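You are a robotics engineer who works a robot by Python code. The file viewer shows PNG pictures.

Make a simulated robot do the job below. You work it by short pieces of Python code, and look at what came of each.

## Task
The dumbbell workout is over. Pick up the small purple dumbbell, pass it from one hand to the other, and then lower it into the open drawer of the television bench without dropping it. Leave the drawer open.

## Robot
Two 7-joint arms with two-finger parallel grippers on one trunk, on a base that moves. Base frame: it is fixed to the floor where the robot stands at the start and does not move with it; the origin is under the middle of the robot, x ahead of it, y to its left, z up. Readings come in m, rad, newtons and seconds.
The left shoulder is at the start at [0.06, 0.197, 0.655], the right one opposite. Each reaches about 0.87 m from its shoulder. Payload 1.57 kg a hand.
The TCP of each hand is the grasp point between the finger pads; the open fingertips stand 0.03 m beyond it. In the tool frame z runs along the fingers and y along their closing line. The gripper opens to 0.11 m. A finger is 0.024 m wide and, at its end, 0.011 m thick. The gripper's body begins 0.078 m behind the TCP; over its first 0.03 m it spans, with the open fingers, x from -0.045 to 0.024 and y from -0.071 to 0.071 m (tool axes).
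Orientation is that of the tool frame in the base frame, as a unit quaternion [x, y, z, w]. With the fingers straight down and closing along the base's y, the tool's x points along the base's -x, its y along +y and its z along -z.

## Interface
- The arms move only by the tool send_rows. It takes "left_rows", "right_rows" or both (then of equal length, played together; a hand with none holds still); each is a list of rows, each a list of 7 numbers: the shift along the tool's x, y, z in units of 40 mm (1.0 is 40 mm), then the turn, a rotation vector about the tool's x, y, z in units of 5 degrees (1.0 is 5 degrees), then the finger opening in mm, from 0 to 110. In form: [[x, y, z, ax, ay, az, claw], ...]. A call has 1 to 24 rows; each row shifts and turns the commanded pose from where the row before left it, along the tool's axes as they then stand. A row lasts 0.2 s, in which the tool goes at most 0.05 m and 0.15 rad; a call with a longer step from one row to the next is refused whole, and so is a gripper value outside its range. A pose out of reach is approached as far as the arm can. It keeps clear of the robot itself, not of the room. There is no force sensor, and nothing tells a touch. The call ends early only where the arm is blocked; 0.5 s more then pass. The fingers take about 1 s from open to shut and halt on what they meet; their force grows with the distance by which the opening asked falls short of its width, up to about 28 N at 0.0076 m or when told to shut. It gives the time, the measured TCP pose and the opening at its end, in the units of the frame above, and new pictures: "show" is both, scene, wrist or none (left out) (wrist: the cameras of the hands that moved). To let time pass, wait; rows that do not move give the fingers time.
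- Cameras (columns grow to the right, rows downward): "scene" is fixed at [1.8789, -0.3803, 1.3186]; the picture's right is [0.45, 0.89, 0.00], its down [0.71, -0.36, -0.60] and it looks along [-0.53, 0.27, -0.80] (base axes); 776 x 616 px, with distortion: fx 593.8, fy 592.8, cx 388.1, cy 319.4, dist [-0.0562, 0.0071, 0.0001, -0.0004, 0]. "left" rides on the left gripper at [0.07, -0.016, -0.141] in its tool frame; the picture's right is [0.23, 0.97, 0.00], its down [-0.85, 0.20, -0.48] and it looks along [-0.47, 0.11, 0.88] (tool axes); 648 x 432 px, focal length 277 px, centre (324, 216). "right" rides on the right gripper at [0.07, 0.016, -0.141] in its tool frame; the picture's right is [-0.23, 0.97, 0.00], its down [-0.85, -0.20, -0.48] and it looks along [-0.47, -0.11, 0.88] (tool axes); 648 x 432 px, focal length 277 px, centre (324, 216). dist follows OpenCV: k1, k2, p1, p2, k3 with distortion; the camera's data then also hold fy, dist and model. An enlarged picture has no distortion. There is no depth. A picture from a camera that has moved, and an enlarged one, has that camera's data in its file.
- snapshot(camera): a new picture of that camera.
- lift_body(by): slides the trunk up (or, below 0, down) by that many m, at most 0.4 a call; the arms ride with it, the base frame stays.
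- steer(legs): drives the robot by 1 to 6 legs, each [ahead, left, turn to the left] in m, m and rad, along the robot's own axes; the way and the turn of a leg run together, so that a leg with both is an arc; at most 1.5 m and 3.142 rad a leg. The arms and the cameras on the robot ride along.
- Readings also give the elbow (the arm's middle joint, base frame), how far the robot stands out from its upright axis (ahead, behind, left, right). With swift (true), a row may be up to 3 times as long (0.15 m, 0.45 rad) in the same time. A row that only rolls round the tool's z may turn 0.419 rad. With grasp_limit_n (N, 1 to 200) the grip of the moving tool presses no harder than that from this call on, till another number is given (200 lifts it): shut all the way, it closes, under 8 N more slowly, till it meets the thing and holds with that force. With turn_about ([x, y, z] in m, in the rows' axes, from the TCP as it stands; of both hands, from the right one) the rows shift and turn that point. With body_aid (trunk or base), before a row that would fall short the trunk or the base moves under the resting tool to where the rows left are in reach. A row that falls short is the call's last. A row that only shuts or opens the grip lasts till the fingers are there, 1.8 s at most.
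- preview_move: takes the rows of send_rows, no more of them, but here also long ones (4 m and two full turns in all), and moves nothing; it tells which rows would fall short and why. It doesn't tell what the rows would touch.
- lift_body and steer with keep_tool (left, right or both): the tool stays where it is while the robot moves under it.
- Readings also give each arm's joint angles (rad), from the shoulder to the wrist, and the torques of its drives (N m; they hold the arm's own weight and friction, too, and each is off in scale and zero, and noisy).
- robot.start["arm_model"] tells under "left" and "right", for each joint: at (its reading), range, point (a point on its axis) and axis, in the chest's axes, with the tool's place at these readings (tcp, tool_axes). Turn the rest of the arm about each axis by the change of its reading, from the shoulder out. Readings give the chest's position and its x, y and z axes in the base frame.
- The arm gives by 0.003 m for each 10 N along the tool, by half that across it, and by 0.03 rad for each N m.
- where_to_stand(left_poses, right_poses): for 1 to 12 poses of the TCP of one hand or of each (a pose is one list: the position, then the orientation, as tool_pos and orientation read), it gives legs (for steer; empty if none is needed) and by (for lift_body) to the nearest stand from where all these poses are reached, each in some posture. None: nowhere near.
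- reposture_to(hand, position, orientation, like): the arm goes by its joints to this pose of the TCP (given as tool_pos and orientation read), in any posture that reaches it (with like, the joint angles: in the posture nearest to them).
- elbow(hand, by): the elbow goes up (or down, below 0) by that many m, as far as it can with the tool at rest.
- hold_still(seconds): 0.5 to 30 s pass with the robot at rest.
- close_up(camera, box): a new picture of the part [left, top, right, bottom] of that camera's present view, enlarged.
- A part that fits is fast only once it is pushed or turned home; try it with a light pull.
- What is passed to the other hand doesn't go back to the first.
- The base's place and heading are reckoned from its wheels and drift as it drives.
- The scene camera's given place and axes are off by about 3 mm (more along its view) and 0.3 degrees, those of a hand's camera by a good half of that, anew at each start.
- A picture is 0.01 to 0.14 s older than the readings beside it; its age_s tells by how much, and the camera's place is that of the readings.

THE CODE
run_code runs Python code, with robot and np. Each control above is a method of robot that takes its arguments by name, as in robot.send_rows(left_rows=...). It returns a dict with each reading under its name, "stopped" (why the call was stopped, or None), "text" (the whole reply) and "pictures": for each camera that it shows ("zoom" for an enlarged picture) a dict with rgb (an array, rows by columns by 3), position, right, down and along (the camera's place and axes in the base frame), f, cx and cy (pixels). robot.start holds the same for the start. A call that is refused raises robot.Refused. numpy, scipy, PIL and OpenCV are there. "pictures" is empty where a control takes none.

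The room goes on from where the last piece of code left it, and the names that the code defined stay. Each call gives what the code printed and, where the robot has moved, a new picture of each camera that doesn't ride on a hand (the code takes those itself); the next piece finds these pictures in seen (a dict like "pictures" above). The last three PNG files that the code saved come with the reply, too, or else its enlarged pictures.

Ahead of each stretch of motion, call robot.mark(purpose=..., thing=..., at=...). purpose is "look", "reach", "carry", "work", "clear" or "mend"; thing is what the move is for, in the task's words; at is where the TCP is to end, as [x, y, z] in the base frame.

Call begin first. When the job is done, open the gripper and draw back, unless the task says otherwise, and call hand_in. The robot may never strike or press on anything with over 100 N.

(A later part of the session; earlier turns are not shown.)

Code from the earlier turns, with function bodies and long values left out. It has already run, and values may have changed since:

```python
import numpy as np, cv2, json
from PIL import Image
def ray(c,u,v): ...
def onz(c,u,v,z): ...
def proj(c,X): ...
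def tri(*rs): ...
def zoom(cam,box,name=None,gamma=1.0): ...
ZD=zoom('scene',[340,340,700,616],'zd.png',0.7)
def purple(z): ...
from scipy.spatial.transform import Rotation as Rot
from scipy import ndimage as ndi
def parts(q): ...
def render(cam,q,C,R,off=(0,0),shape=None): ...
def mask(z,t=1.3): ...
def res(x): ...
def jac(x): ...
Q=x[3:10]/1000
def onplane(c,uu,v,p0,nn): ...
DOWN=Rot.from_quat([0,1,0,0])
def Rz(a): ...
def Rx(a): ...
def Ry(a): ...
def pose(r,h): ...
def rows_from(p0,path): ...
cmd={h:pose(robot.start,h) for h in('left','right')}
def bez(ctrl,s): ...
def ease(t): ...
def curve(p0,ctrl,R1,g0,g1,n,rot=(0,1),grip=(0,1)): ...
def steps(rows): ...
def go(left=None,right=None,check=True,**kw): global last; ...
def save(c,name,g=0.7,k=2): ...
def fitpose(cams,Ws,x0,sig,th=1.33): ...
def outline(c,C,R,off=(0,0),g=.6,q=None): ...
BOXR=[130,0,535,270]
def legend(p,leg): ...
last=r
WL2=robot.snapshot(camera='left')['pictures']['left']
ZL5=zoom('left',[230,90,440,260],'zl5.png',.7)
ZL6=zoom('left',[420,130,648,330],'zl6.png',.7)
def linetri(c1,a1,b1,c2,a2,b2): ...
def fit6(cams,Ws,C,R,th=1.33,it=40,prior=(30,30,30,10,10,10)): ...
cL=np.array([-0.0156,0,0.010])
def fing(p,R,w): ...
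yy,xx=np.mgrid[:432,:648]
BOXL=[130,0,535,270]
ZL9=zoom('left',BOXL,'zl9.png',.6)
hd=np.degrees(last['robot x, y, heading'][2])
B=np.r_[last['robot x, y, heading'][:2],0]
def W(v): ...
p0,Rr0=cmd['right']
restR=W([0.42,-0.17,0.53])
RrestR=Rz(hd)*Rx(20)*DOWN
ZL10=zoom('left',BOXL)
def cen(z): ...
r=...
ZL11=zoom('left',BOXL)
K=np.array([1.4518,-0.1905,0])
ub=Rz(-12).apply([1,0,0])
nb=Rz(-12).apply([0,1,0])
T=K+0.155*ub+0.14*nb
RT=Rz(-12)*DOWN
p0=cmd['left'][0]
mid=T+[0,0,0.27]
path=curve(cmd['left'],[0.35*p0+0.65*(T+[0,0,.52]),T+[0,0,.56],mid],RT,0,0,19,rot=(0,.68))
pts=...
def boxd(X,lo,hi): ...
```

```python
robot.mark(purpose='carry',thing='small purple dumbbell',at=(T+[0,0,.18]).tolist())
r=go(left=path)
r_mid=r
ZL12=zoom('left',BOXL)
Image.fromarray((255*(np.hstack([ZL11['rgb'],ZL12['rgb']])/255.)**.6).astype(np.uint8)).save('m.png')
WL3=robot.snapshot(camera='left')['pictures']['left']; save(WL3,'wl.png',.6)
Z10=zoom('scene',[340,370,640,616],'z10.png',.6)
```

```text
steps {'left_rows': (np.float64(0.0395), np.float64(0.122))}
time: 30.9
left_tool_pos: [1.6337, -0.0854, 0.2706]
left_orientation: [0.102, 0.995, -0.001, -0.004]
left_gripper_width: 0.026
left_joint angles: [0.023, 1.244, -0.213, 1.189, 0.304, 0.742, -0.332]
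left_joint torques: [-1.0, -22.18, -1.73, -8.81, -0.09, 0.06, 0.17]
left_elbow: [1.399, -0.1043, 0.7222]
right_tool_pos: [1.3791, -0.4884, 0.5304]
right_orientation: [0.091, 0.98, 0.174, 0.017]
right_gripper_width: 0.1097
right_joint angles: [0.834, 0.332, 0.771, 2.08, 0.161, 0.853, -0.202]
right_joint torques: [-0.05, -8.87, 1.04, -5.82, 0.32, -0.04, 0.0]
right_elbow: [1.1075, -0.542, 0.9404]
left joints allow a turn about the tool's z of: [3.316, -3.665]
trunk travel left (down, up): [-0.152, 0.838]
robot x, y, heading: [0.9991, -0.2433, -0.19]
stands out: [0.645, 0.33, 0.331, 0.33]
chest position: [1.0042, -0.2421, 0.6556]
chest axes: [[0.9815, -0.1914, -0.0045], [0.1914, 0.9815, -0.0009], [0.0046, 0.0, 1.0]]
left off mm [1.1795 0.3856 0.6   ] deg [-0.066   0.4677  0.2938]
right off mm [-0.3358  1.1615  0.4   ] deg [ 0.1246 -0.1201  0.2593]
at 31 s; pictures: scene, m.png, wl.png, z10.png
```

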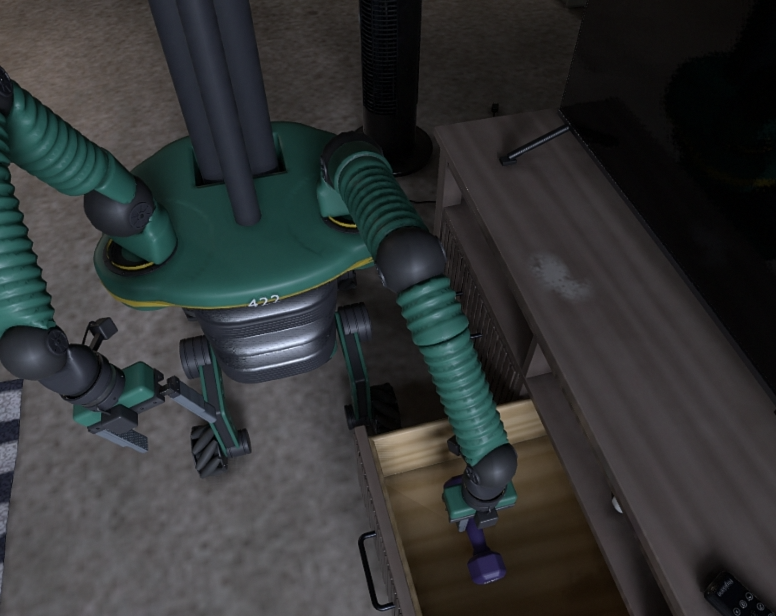

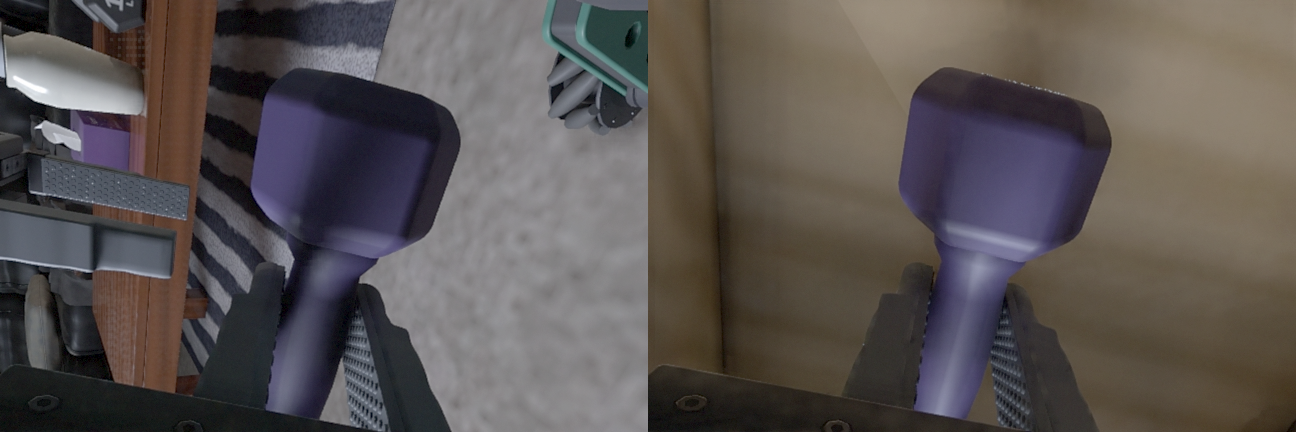

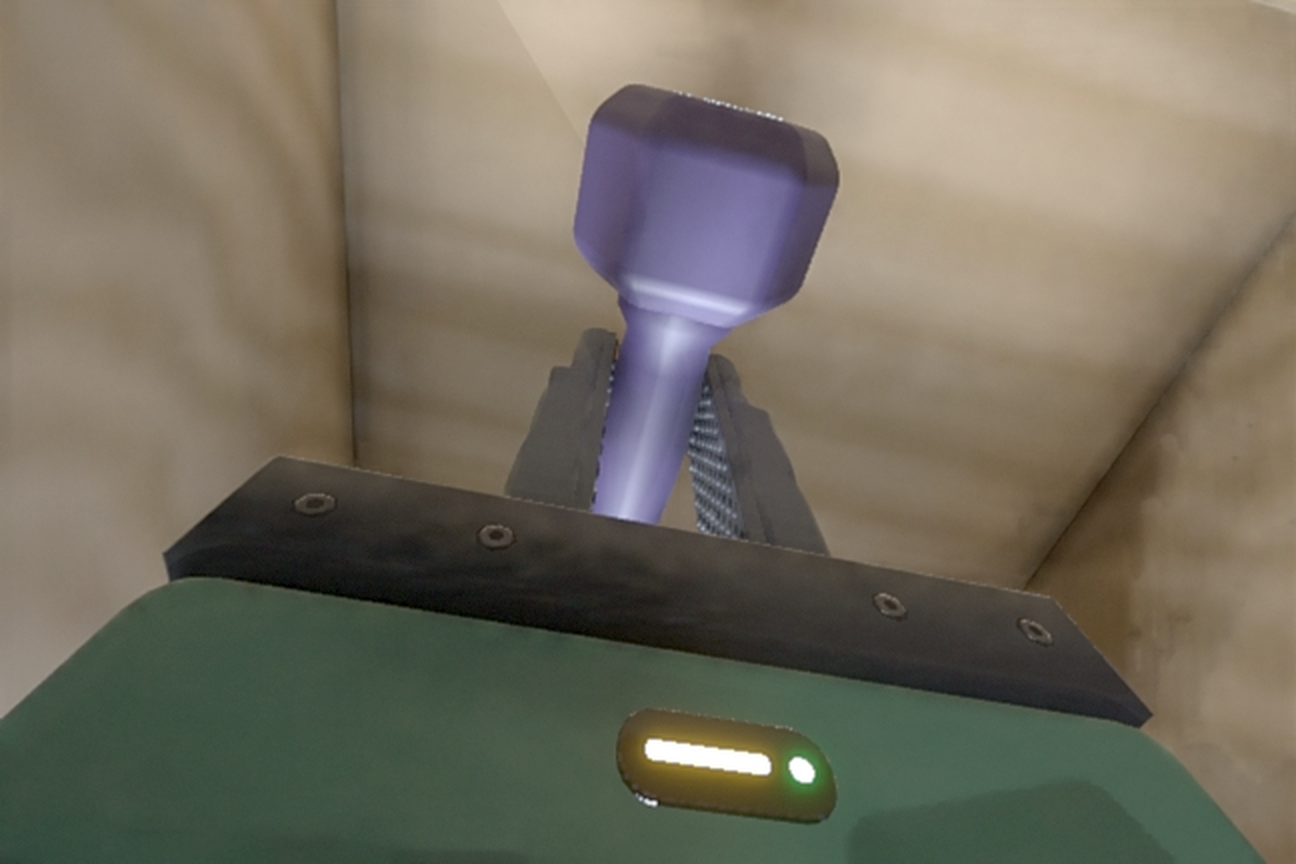

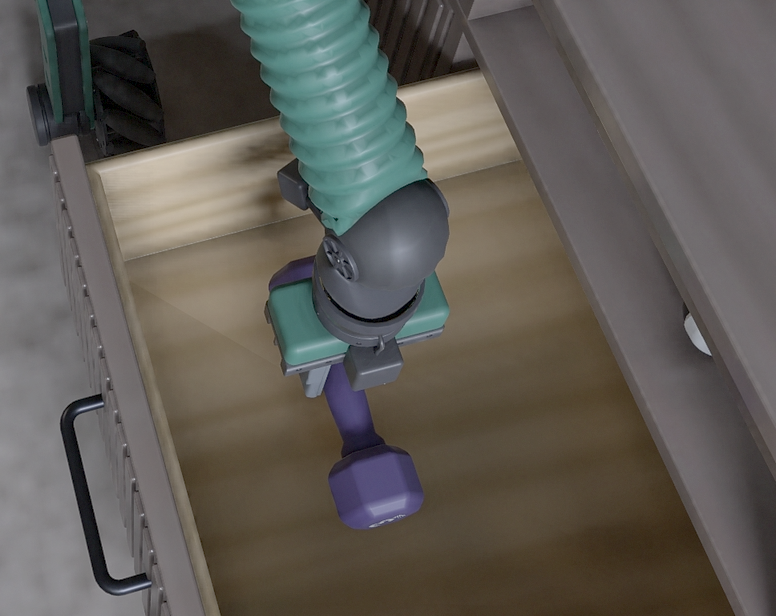

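```python
print('front junction 2 views',linetri(ZL5,(229,163),(183,412),WL3,(338/2,0),(355/2,455/2)))
print('front junction on wall plane',[onplane(WL3,*uv,K,nb) for uv in((338/2,0),(355/2,455/2))])
print('back junction',linetri(ZL6,(331,152),(278,243),WL3,(1296/2,212/2),(1027/2,585/2)))
print('side junction',[onplane(WL3,*uv,K,ub) for uv in((1250/2,0),(1296/2,13/2))])
print('floor line',linetri(ZL5,(304,181),(400,335),WL3,(497/2,0),(580/2,142/2)))
print('floor line scene',linetri(ZD,(100,315),(270,413),WL3,(497/2,0),(580/2,142/2)))
pL,RLm=pose(last,'left')
Wl=((yy<262)).astype(float)
for z,rr in((ZL11,None),(ZL12,None)):
    R_=Rot.from_matrix(np.c_[z['right'],z['down'],z['along']])*Rot.from_matrix(np.c_[ZL12['right'],ZL12['down'],ZL12['along']]).inv()
    zz=dict(ZL12); zz['rgb']=z['rgb']
    s,(Cf,Rf)=fit6([zz],[Wl*(xx>235)],pL+RLm.apply(cL),RLm,th=1.25,prior=(5,3,3,5,3,3)); print(s.x,s.cost)
Z11=zoom('scene',[430,470,540,600],'z11.png',.6)
ZL13=zoom('left',[130,0,400,180],'zl13.png',.8)
```

```text
front junction 2 views [array([ 1.521 , -0.2018,  0.1562]), array([ 1.7156, -0.2385,  0.1576])]
front junction on wall plane [array([ 1.5199, -0.205 ,  0.1493]), array([ 1.726 , -0.2488,  0.1405])]
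back junction [array([1.5848, 0.1964, 0.1529]), array([1.8086, 0.1606, 0.1459])]
side junction [array([1.5169, 0.116 , 0.177 ]), array([1.5204, 0.132 , 0.1786])]
floor line [array([ 1.5166, -0.1472,  0.1384]), array([ 1.5657, -0.1186,  0.1163])]
floor line scene [array([ 1.5165, -0.1473,  0.138 ]), array([ 1.5655, -0.1162,  0.1378])]
[ 2.0887  1.264  -1.815   1.829  -0.0752 -0.5971] 235.77983894737437
[ 0.0887  0.8624 -0.737  -1.7687 -3.9687  0.5299] 48.368971021375394
at 31 s; pictures: z11.png, zl13.png
```

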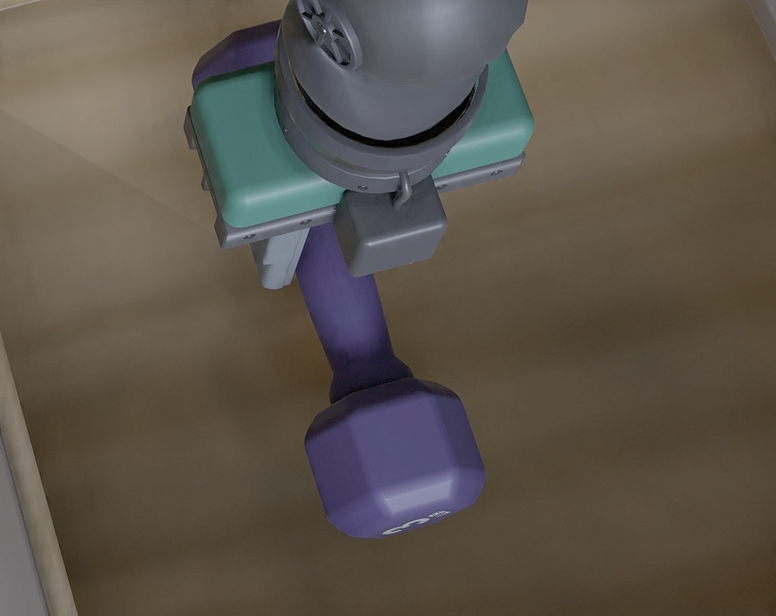

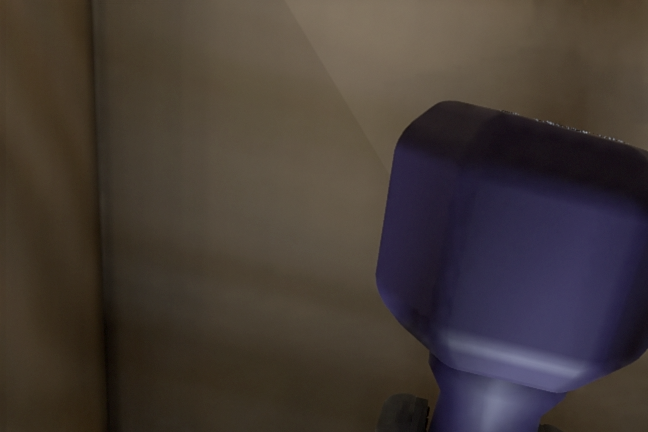

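```python
def samp(c,X):
    uv=proj(c,X).astype(np.float32)
    g=cv2.GaussianBlur(c['rgb'].astype(np.float32).mean(2),(0,0),1.2)
    return ndi.map_coordinates(g,[uv[:,1],uv[:,0]],order=1,mode='nearest')
def patch(c,s0,s1,n0,n1,z):
    ss,nn=np.meshgrid(np.arange(s0,s1,.001),np.arange(n0,n1,.002),indexing='ij')
    X=K+ss.reshape(-1,1)*ub+nn.reshape(-1,1)*nb+[0,0,z]
    a=np.log(samp(c,X).reshape(ss.shape)+1)
    a=ndi.gaussian_filter(a,2)-ndi.gaussian_filter(a,(14,7))
    a=a[10:-10]; return (a-a.mean())/a.std()
for nm,c1,c2,box in(('L2-L3',WL2,WL3,(.09,.26,.02,.075)),('S-L3',ZD,WL3,(.09,.3,.2,.3)),('S-L2',ZD,WL2,(.08,.26,.03,.15))):
    zs=np.arange(.11,.2,.002); sc=[(patch(c1,*box,z)*patch(c2,*box,z)).mean() for z in zs]
    print(nm,zs[np.argmax(sc)],np.max(sc))
# dumbbell pose in hand, from hand camera and scene camera (scene shifted by its known offset)
Zs=dict(Z11); Zs['position']=Z11['position']+np.array([0.003,0.005,0.0])
Ws_=np.ones(Z11['rgb'].shape[:2]); Ws_[:300]=0
s,(Cf,Rf)=fit6([ZL12,Zs],[Wl*(xx>235),Ws_*0.4],pL+RLm.apply(cL),RLm,th=1.25,prior=(5,3,3,5,8,3)); print(s.x,s.cost)
print('axis',Rf.apply([-1,0,0]),'centre',Cf)
Image.fromarray(np.hstack([cv2.resize(outline(ZL12,Cf,Rf.as_matrix()),(924,616)),outline(Zs,Cf,Rf.as_matrix())])).save('m.png')
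```

```text
L2-L3 0.16000000000000003 0.9574204
S-L3 0.19600000000000006 0.16486911
S-L2 0.14800000000000002 0.9481557
[-0.0065 -0.0768  1.3407 -1.3284 -2.352   1.3587] 96.84928078808531
axis [ 0.9735 -0.2263  0.0331] centre [ 1.6489 -0.0887  0.2591]
at 31 s; pictures: m.png
```

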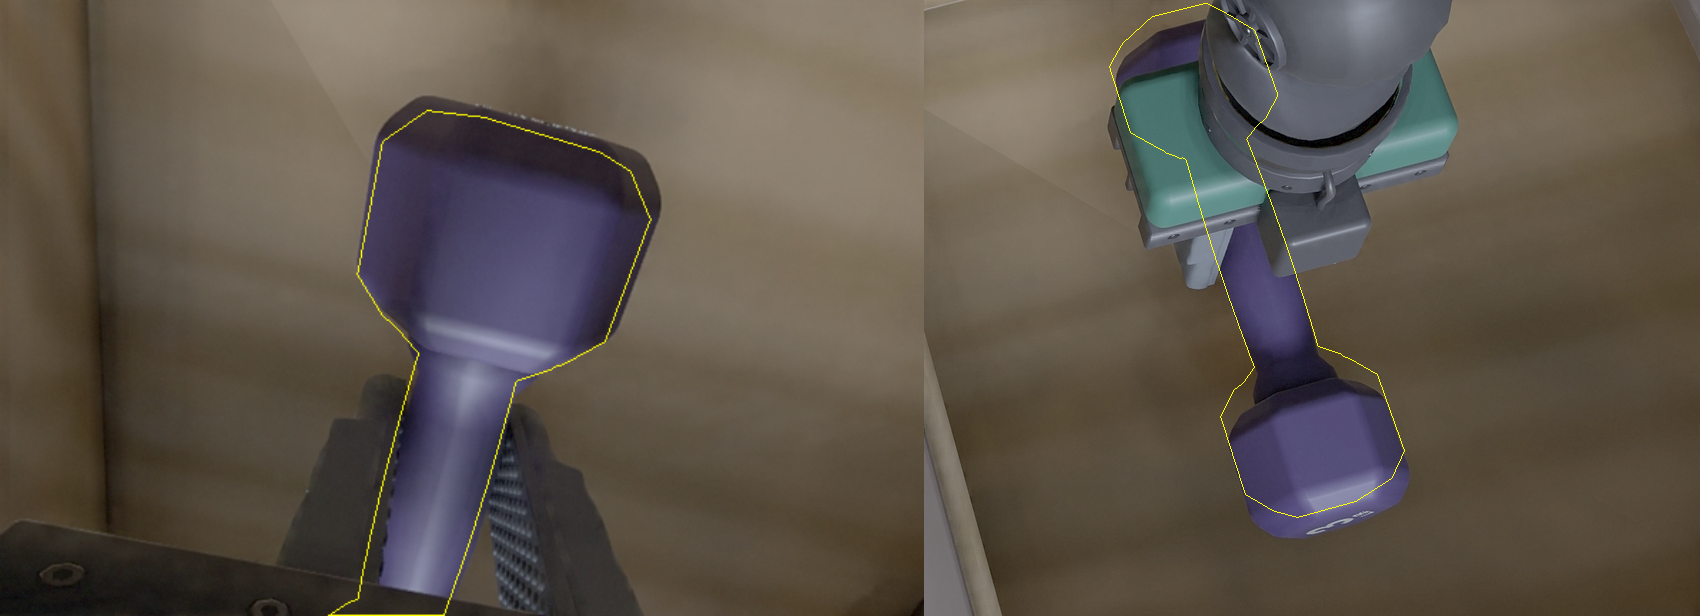

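```python
s,(Cf,Rf)=fit6([ZL12],[Wl*(xx>235)],pL+RLm.apply(cL),RLm,th=0.97,prior=(5,3,3,5,8,3)); print(s.x,s.cost)
print('axis',Rf.apply([-1,0,0]),'centre',Cf)
print('tip pred in scene',proj(Z11,[pL+RLm.apply([-.0115,-.013-t,.03]) for t in(0,.011)]))
# scene: align on the fingertip
tip=pL+RLm.apply([-.0115,-.0185,.029]); du=proj(Z11,tip)[0]-np.array([272,288]); dist=(tip-Z11['position'])@Z11['along']
Zs=dict(Z11); Zs['position']=Z11['position']+(du[0]*Z11['right']+du[1]*Z11['down'])*dist/Z11['f']; print(Zs['position']-Z11['position'])
Ws_=np.zeros(Z11['rgb'].shape[:2]); Ws_[300:560,260:560]=1
s,(Cf,Rf)=fit6([ZL12,Zs],[Wl*(xx>235),Ws_*0.4],pL+RLm.apply(cL),RLm,th=0.97,prior=(5,3,3,5,8,3)); print(s.x,s.cost)
print('axis',Rf.apply([-1,0,0]),'centre',Cf)
Image.fromarray(np.hstack([cv2.resize(outline(ZL12,Cf,Rf.as_matrix()),(924,616)),outline(Zs,Cf,Rf.as_matrix())])).save('m.png')
Image.fromarray(np.hstack([ZL11['rgb'][40:300,220:500],ZL12['rgb'][40:300,220:500],(ZL11['rgb'][40:300,220:500]//2+ZL12['rgb'][40:300,220:500]//2)])*2).resize((1680,520)).save('m2.png')
```

```text
[ 1.6103 -0.1681 -1.533  -1.8917 -0.9331  1.0044] 13.749173371066382
axis [ 0.9754 -0.2202  0.0083] centre [ 1.6473 -0.0884  0.262 ]
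tip pred in scene [[300.3494 264.0886]
 [273.7801 271.5488]]
[-0.0031  0.0083  0.0049]
[ 1.5465  0.8292 -0.87   -2.9636 -0.5921  0.1252] 25.050977404307055
axis [ 0.9787 -0.2053  0.0025] centre [ 1.6476 -0.0875  0.2614]
at 31 s; pictures: m.png, m2.png
```

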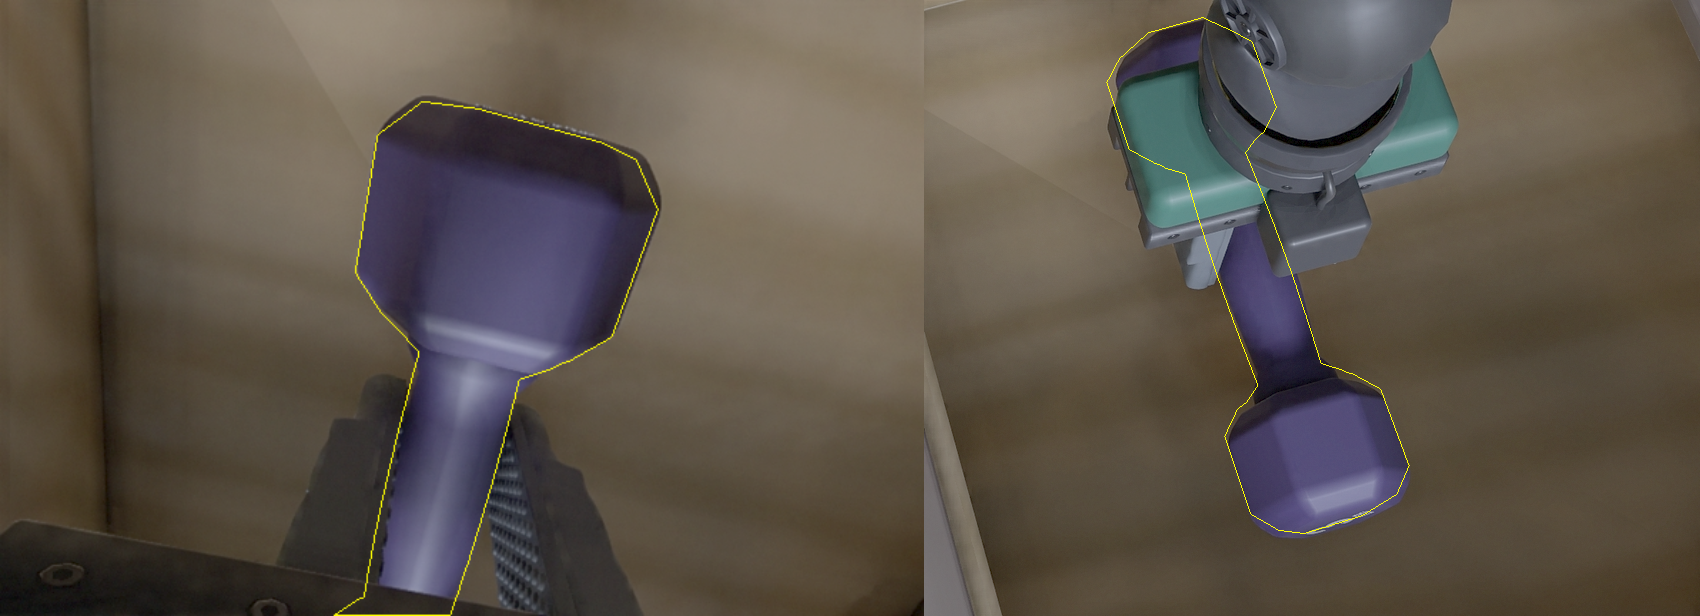

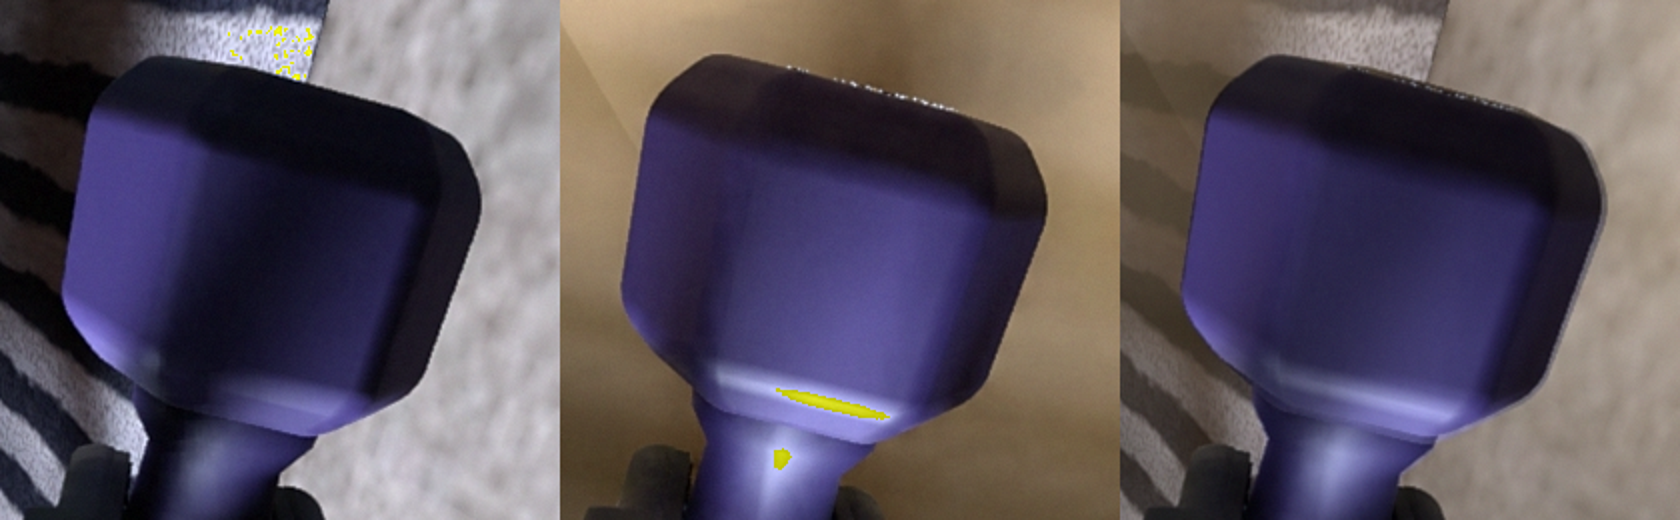

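```python
RT2=Rz(-12)*Ry(-1.5)*DOWN
r=go(left=curve(cmd['left'],[T+[0,0,0.207]],RT2,0,0,6))
r_low=r
WL4=robot.snapshot(camera='left')['pictures']['left']; save(WL4,'wl.png',.6)
ZL14=zoom('left',BOXL)
Image.fromarray((255*(np.hstack([ZL12['rgb'],ZL14['rgb']])/255.)**.6).astype(np.uint8)).save('m.png')
for nm,c1,c2,box in(('L3-L4',WL3,WL4,(.09,.2,.02,.075)),('L3-L4',WL3,WL4,(.09,.21,.2,.3)),('L2-L4',WL2,WL4,(.09,.2,.02,.075))):
    zs=np.arange(.11,.2,.001); sc=[(patch(c1,*box,z)*patch(c2,*box,z)).mean() for z in zs]
    print(nm,zs[np.argmax(sc)],np.max(sc))
```

```text
steps {'left_rows': (np.float64(0.0152), np.float64(0.006))}
time: 32.5
left_tool_pos: [1.6333, -0.0859, 0.2067]
left_orientation: [0.104, 0.995, -0.003, 0.011]
left_gripper_width: 0.026
left_joint angles: [0.045, 1.398, -0.183, 1.096, 0.314, 0.646, -0.339]
left_joint torques: [-1.03, -23.46, -1.31, -8.39, 0.02, -0.29, 0.16]
left_elbow: [1.4071, -0.0995, 0.6765]
right_tool_pos: [1.3792, -0.4884, 0.5304]
right_orientation: [0.092, 0.981, 0.173, 0.017]
right_gripper_width: 0.1097
right_joint angles: [0.834, 0.332, 0.771, 2.08, 0.161, 0.853, -0.204]
right_joint torques: [-0.15, -8.61, 0.98, -5.89, 0.3, -0.02, 0.01]
right_elbow: [1.1075, -0.542, 0.9404]
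left joints allow a turn about the tool's z of: [3.316, -3.665]
trunk travel left (down, up): [-0.152, 0.838]
robot x, y, heading: [0.9991, -0.2433, -0.19]
stands out: [0.638, 0.33, 0.331, 0.33]
chest position: [1.0043, -0.242, 0.6556]
chest axes: [[0.9815, -0.1914, -0.0047], [0.1914, 0.9815, -0.001], [0.0048, 0.0001, 1.0]]
left off mm [ 0.7795 -0.1144 -0.3   ] deg [-0.1624  0.2503  0.0632]
right off mm [-0.2358  1.1615  0.4   ] deg [-0.0057 -0.0876  0.1556]
L3-L4 0.17400000000000004 0.97610027
L3-L4 0.18000000000000005 0.86225116
L2-L4 0.15700000000000003 0.95517087
at 32 s; pictures: scene, wl.png, m.png
```

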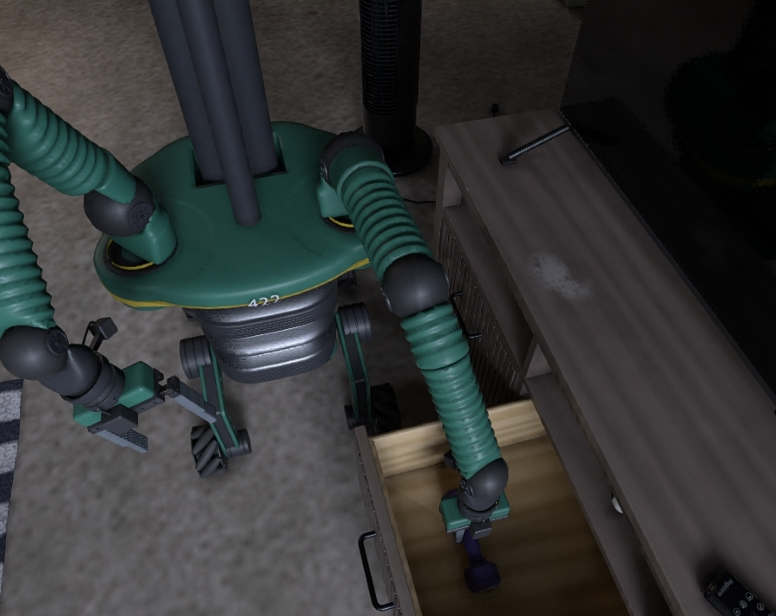

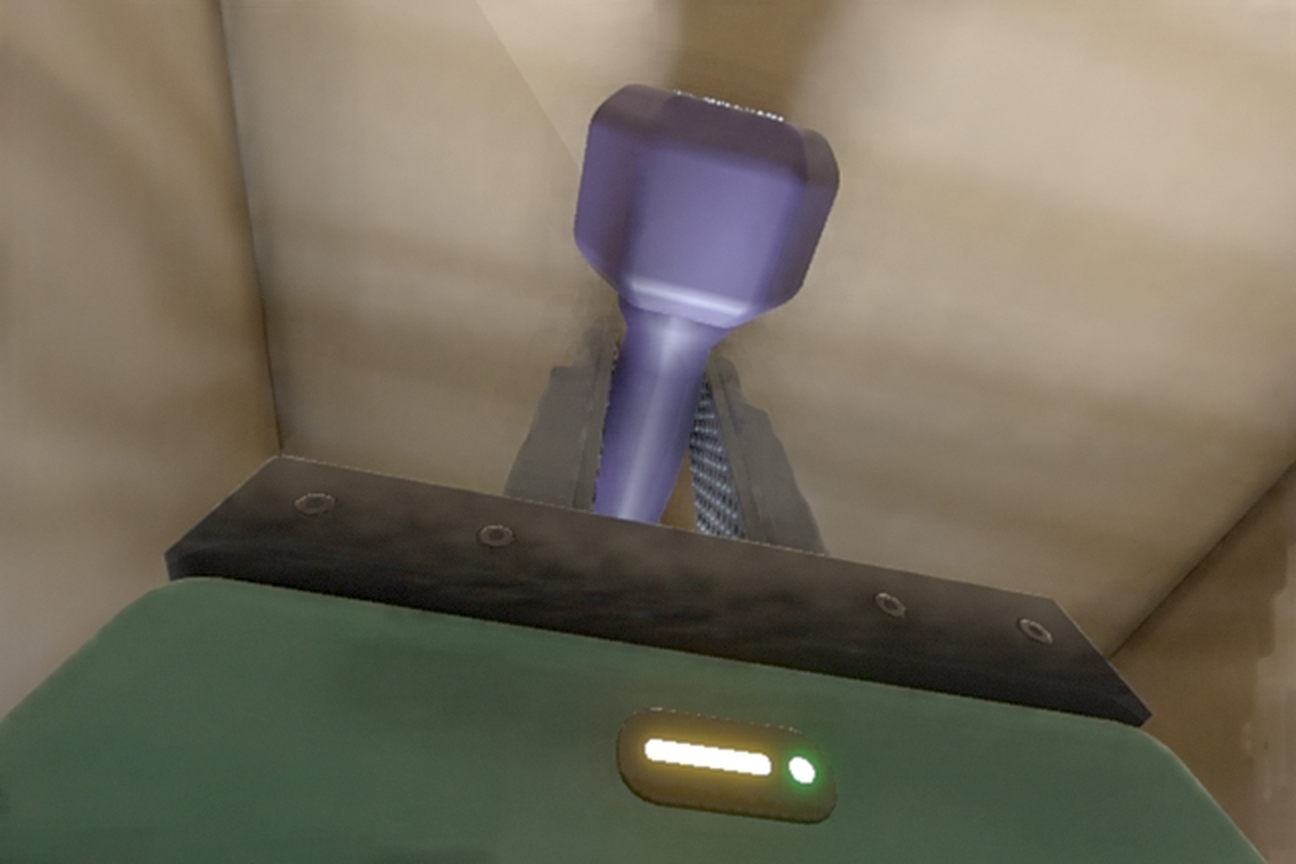

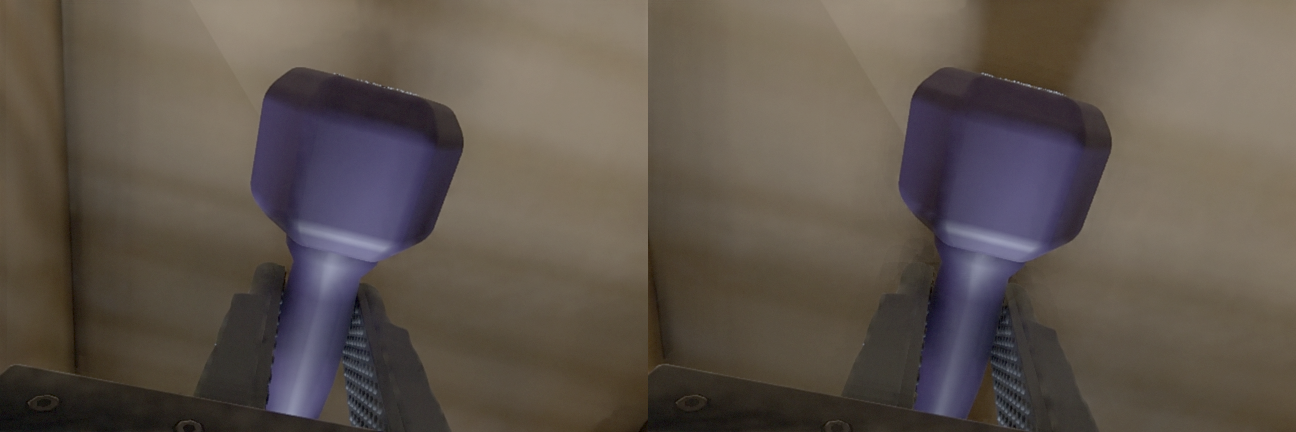

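```python
def darkline(c,a,b,n=25,w=4):
    g=cv2.GaussianBlur(c['rgb'].astype(np.float32).mean(2),(0,0),.6)
    a=np.array(a,float);b=np.array(b,float); t=(b-a)/np.linalg.norm(b-a); m=np.array([-t[1],t[0]]); out=[]
    o=np.arange(-w,w+.01,.1)
    for k in np.linspace(.05,.95,n):
        p=a+(b-a)*k; pr=0
        for j in(-2,-1,0,1,2):
            q=p+t*j+o[:,None]*m; pr=pr+ndi.map_coordinates(g,[q[:,1],q[:,0]],order=3,mode='nearest')
        out.append(p+m*o[np.argmin(pr)])
    out=np.array(out); vx,vy,x0,y0=cv2.fitLine(out.astype(np.float32),cv2.DIST_HUBER,0,.01,.01).ravel()
    v=np.array([vx,vy]); c0=np.array([x0,y0])
    return tuple(c0+v*((a-c0)@v)+.5),tuple(c0+v*((b-c0)@v)+.5)
f3=darkline(WL3,(169,2),(177.5,225)); f4=darkline(WL4,(110,2),(140,225))
b3=darkline(WL3,(645,109),(516,290)); b4=darkline(WL4,(645,233),(560,324))
print('front',linetri(WL3,*f3,WL4,*f4)); print('back',linetri(WL3,*b3,WL4,*b4))
print('front L2-L4',linetri(ZL5,(229,163),(183,412),WL4,*f4)); print('back L2-L4',linetri(ZL6,(331,152),(278,243),WL4,*b4))
for z in np.arange(.14,.176,.005):
    print(round(z,3),[round(np.mean([(onz(c,*q,z)-K)@nb for q in b])-np.mean([(onz(c,*q,z)-K)@nb for q in f]),4) for c,f,b in((WL3,f3,b3),(WL4,f4,b4))])
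```

```text
front [array([ 1.5373, -0.1999,  0.1693]), array([ 1.6732, -0.2254,  0.1679])]
back [array([1.6777, 0.176 , 0.1549]), array([1.789 , 0.1568, 0.1532])]
front L2-L4 [array([ 1.5364, -0.2046,  0.162 ]), array([ 1.6781, -0.2313,  0.1602])]
back L2-L4 [array([1.6792, 0.1792, 0.1526]), array([1.792 , 0.1599, 0.1507])]
0.14 [np.float64(0.425), np.float64(0.4364)]
0.145 [np.float64(0.4172), np.float64(0.4258)]
0.15 [np.float64(0.4094), np.float64(0.4152)]
0.155 [np.float64(0.4015), np.float64(0.4046)]
0.16 [np.float64(0.3937), np.float64(0.3941)]
0.165 [np.float64(0.3859), np.float64(0.3835)]
0.17 [np.float64(0.3781), np.float64(0.3729)]
0.175 [np.float64(0.3702), np.float64(0.3623)]
at 32 s; pictures: none, as the robot has not moved
```

```python
robot.mark(purpose='carry',thing='small purple dumbbell',at=(T+[0,0,.193]).tolist())
r=go(left=curve(cmd['left'],[T+[0,0,0.1925]],RT2,0,0,5))
WL5=robot.snapshot(camera='left')['pictures']['left']; save(WL5,'wl.png',.6)
ZL15=zoom('left',BOXL)
Image.fromarray((255*(np.hstack([ZL14['rgb'],ZL15['rgb']])/255.)**.6).astype(np.uint8)).save('m.png')
Z12=zoom('scene',[420,480,530,610],'z12.png',.6)
```

```text
steps {'left_rows': (np.float64(0.0043), np.float64(0.0))}
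time: 33.6
left_tool_pos: [1.6334, -0.087, 0.1958]
left_orientation: [0.103, 0.994, -0.004, 0.018]
left_gripper_width: 0.026
left_joint angles: [0.054, 1.428, -0.175, 1.079, 0.316, 0.62, -0.347]
left_joint torques: [-0.41, -19.76, -0.85, -7.41, -0.03, -0.98, 0.1]
left_elbow: [1.4088, -0.0963, 0.6659]
right_tool_pos: [1.3787, -0.4885, 0.5307]
right_orientation: [0.092, 0.98, 0.174, 0.017]
right_gripper_width: 0.1097
right_joint angles: [0.834, 0.332, 0.771, 2.08, 0.161, 0.853, -0.202]
right_joint torques: [-0.34, -8.43, 0.8, -6.03, 0.25, -0.1, 0.04]
right_elbow: [1.1077, -0.5403, 0.94]
left joints allow a turn about the tool's z of: [3.316, -3.665]
trunk travel left (down, up): [-0.152, 0.838]
robot x, y, heading: [0.9991, -0.2433, -0.19]
stands out: [0.635, 0.33, 0.332, 0.331]
chest position: [1.0037, -0.242, 0.6559]
chest axes: [[0.9815, -0.1913, -0.0035], [0.1913, 0.9815, -0.0005], [0.0035, -0.0002, 1.0]]
left off mm [ 0.8795 -1.2144  3.3   ] deg [-0.3621 -0.5369  0.1649]
right off mm [-0.7358  1.0615  0.7   ] deg [ 0.1265 -0.1003  0.1469]
at 34 s; pictures: scene, wl.png, m.png, z12.png
```

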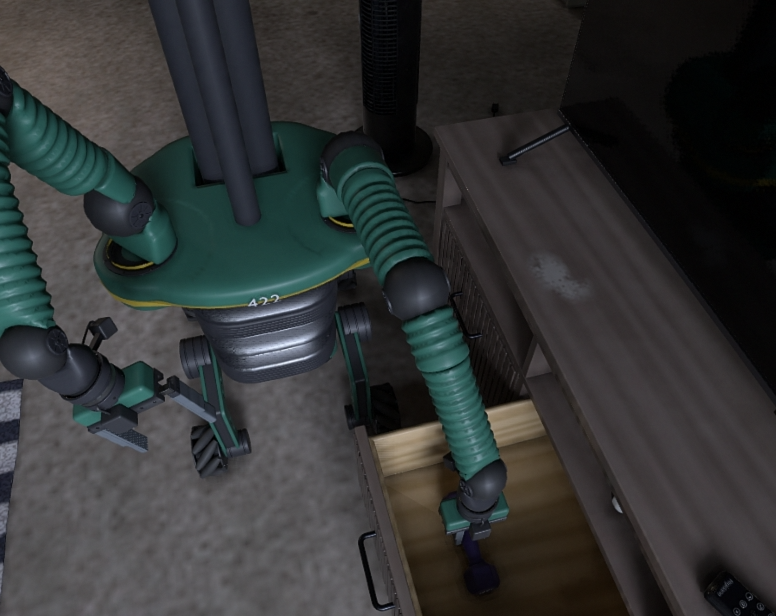

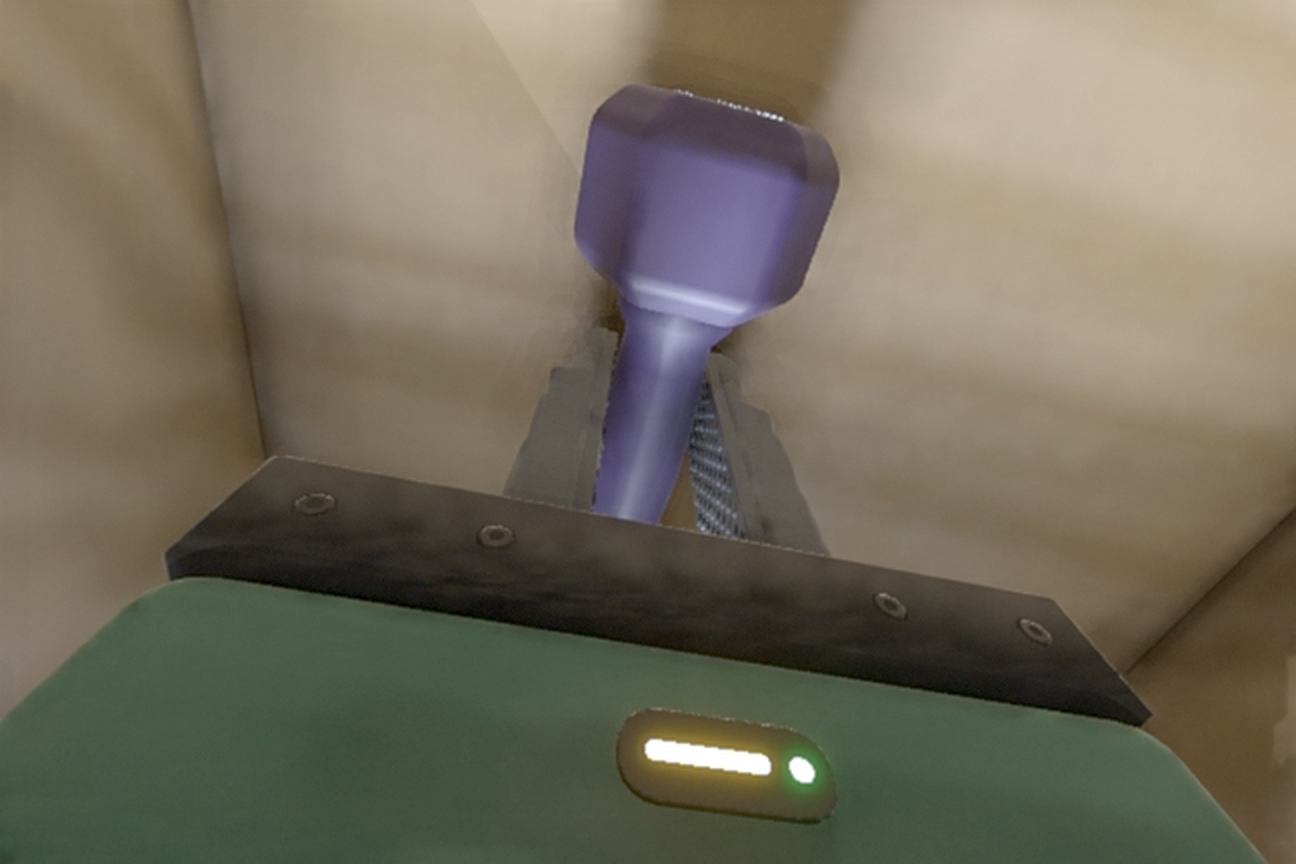

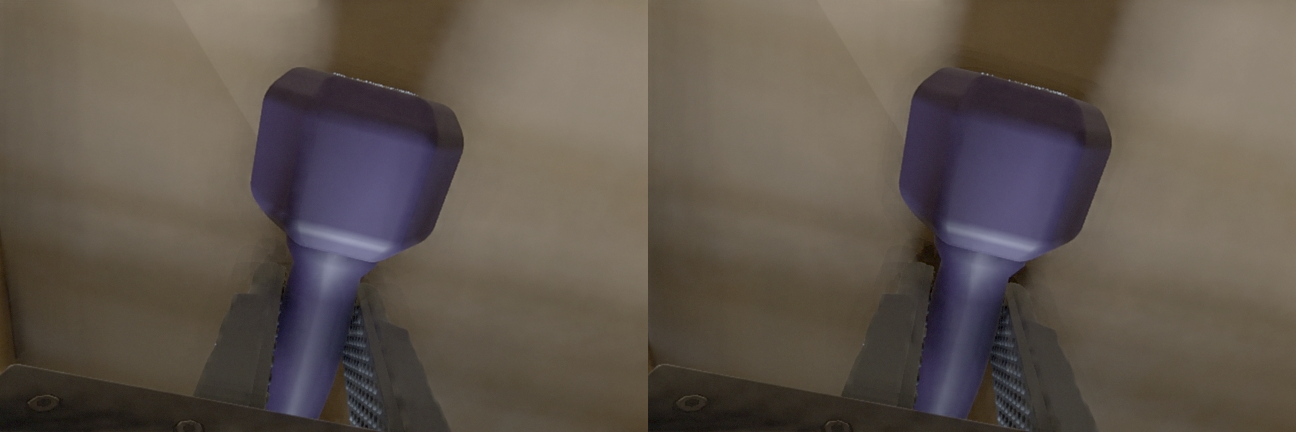

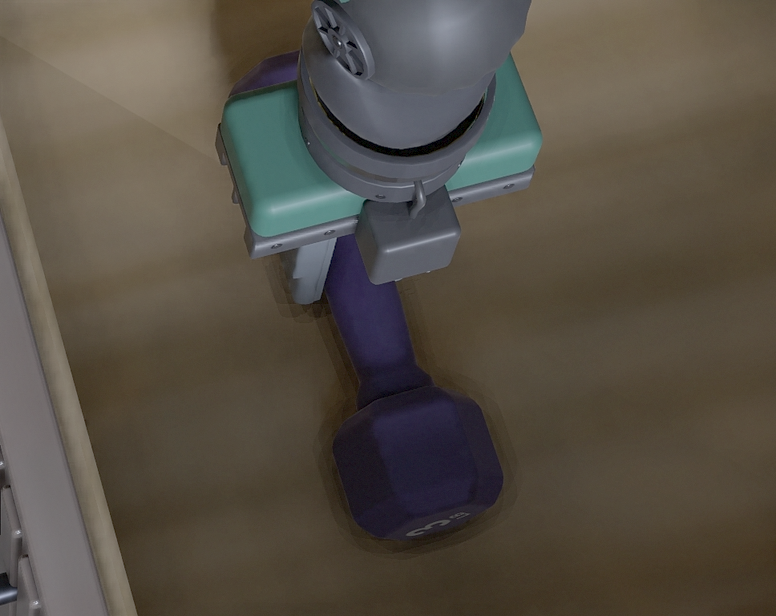

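```python
r=go(left=curve(cmd['left'],[T+[0,0,0.1893]],RT2,0,0,3))
ZL16=zoom('left',BOXL)
Image.fromarray((255*(np.hstack([ZL15['rgb'],ZL16['rgb']])/255.)**.6).astype(np.uint8)).save('m.png')
```

```text
steps {'left_rows': (np.float64(0.0015), np.float64(0.0))}
time: 34.4
left_tool_pos: [1.6335, -0.0869, 0.1958]
left_orientation: [0.103, 0.995, -0.007, 0.017]
left_gripper_width: 0.026
left_joint angles: [0.058, 1.435, -0.173, 1.066, 0.316, 0.63, -0.347]
left_joint torques: [-2.06, -15.29, -0.12, -5.86, 0.03, -0.42, 0.25]
left_elbow: [1.4086, -0.0974, 0.6653]
right_tool_pos: [1.378, -0.4885, 0.5318]
right_orientation: [0.091, 0.98, 0.174, 0.018]
right_gripper_width: 0.1097
right_joint angles: [0.833, 0.333, 0.77, 2.08, 0.159, 0.852, -0.202]
right_joint torques: [-0.22, -8.56, 0.95, -6.02, 0.27, -0.04, 0.02]
right_elbow: [1.1061, -0.5416, 0.9397]
left joints allow a turn about the tool's z of: [3.142, -3.665]
trunk travel left (down, up): [-0.152, 0.838]
robot x, y, heading: [0.9991, -0.2433, -0.19]
stands out: [0.636, 0.33, 0.332, 0.332]
chest position: [1.0027, -0.2422, 0.655]
chest axes: [[0.9815, -0.1914, -0.0024], [0.1914, 0.9815, 0.0], [0.0023, -0.0005, 1.0]]
left off mm [ 0.9795 -1.1144  6.5   ] deg [-0.6913 -0.3851  0.172 ]
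right off mm [-1.4358  1.0615  1.8   ] deg [ 0.1139 -0.2325  0.2395]
at 34 s; pictures: scene, m.png
```

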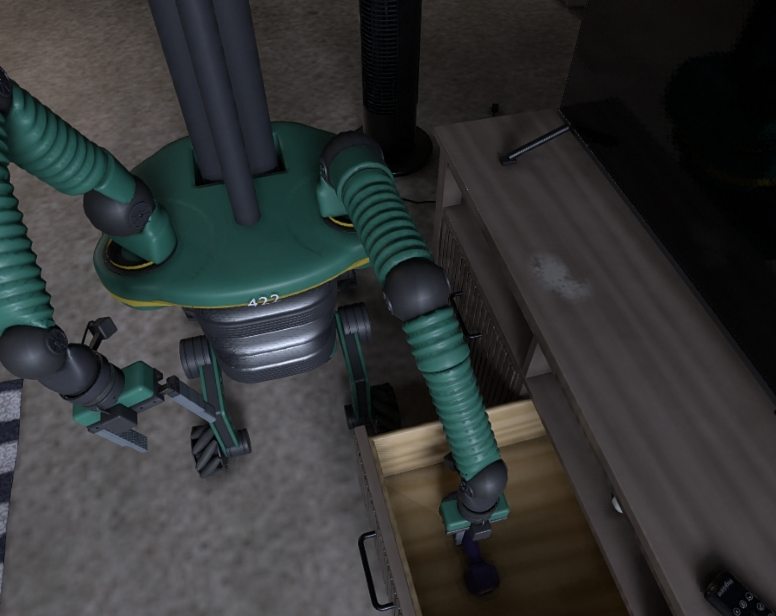

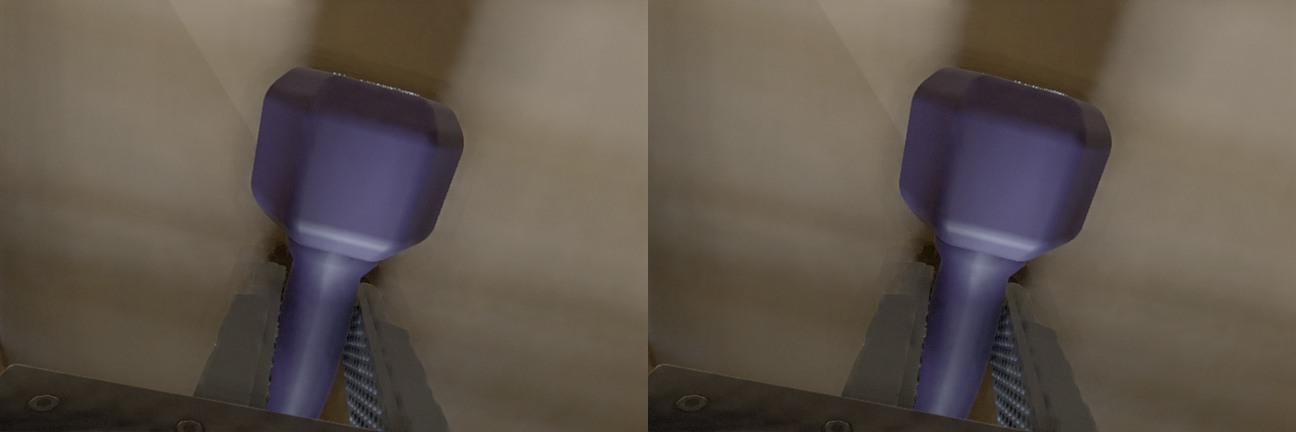

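```python
endL=W([0.45,0.21,0.52])
robot.mark(purpose='clear',thing='small purple dumbbell',at=endL.tolist())
r=go(left=[(T+[0,0,0.1915],RT2,64)],check=False)
if r['left_gripper_width']>0.055:
    path=curve(cmd['left'],[T+[0,0,.45],T+[0,0,.53],endL],RT,64,110,14,grip=(.55,1))
    r=go(left=path)
Z13=zoom('scene',[340,390,640,616],'z13.png',.6)
WL6=robot.snapshot(camera='left')['pictures']['left']; save(WL6,'wl.png',.6)
```

```text
steps {'left_rows': (np.float64(0.0022), np.float64(0.0))}
time: 35.8
left_tool_pos: [1.6328, -0.0854, 0.1916]
left_orientation: [0.104, 0.995, -0.001, 0.014]
left_gripper_width: 0.0643
left_joint angles: [0.045, 1.452, -0.187, 1.045, 0.311, 0.641, -0.328]
left_joint torques: [-0.92, -15.61, -0.61, -5.44, -0.11, 0.09, 0.16]
left_elbow: [1.4069, -0.0988, 0.6609]
right_tool_pos: [1.3782, -0.4885, 0.5318]
right_orientation: [0.091, 0.98, 0.174, 0.018]
right_gripper_width: 0.1097
right_joint angles: [0.833, 0.333, 0.77, 2.079, 0.159, 0.853, -0.202]
right_joint torques: [-0.13, -9.11, 0.98, -5.75, 0.32, -0.03, 0.01]
right_elbow: [1.1061, -0.5416, 0.9397]
left joints allow a turn about the tool's z of: [3.142, -3.665]
trunk travel left (down, up): [-0.152, 0.838]
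robot x, y, heading: [0.9991, -0.2433, -0.19]
stands out: [0.637, 0.33, 0.33, 0.332]
chest position: [1.0028, -0.2422, 0.6549]
chest axes: [[0.9815, -0.1914, -0.0026], [0.1914, 0.9815, 0.0001], [0.0025, -0.0006, 1.0]]
left off mm [0.2795 0.3856 0.1   ] deg [ 0.0295 -0.1153  0.0666]
right off mm [-1.2358  1.0615  1.8   ] deg [ 0.1139 -0.2325  0.2395]
steps {'left_rows': (np.float64(0.0458), np.float64(0.003))}
time: 39.1
left_tool_pos: [1.4823, -0.1226, 0.5202]
left_orientation: [0.105, 0.994, 0.003, 0.002]
left_gripper_width: 0.1097
left_joint angles: [-0.251, 0.335, -0.326, 1.97, 0.134, 0.853, -0.164]
left_joint torques: [-0.38, -8.22, -0.13, -6.51, 0.0, 0.17, 0.09]
left_elbow: [1.2239, -0.1078, 0.9416]
right_tool_pos: [1.3781, -0.4887, 0.5318]
right_orientation: [0.091, 0.98, 0.174, 0.018]
right_gripper_width: 0.1097
right_joint angles: [0.827, 0.342, 0.768, 2.08, 0.154, 0.846, -0.199]
right_joint torques: [-0.02, -9.44, 1.05, -5.52, 0.32, -0.1, 0.0]
right_elbow: [1.11, -0.5408, 0.9433]
left joints allow a turn about the tool's z of: [3.84, -2.094]
trunk travel left (down, up): [-0.152, 0.838]
robot x, y, heading: [0.999, -0.2433, -0.19]
stands out: [0.496, 0.33, 0.293, 0.334]
chest position: [1.0022, -0.2422, 0.6593]
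chest axes: [[0.9815, -0.1914, -0.0019], [0.1914, 0.9815, 0.0004], [0.0018, -0.0007, 1.0]]
left off mm [ 1.6377 -0.5344  0.2   ] deg [ 0.3181 -0.264  -0.06  ]
right off mm [-1.3358  0.8615  1.8   ] deg [ 0.1139 -0.2325  0.2395]
at 39 s; pictures: scene, z13.png, wl.png
```

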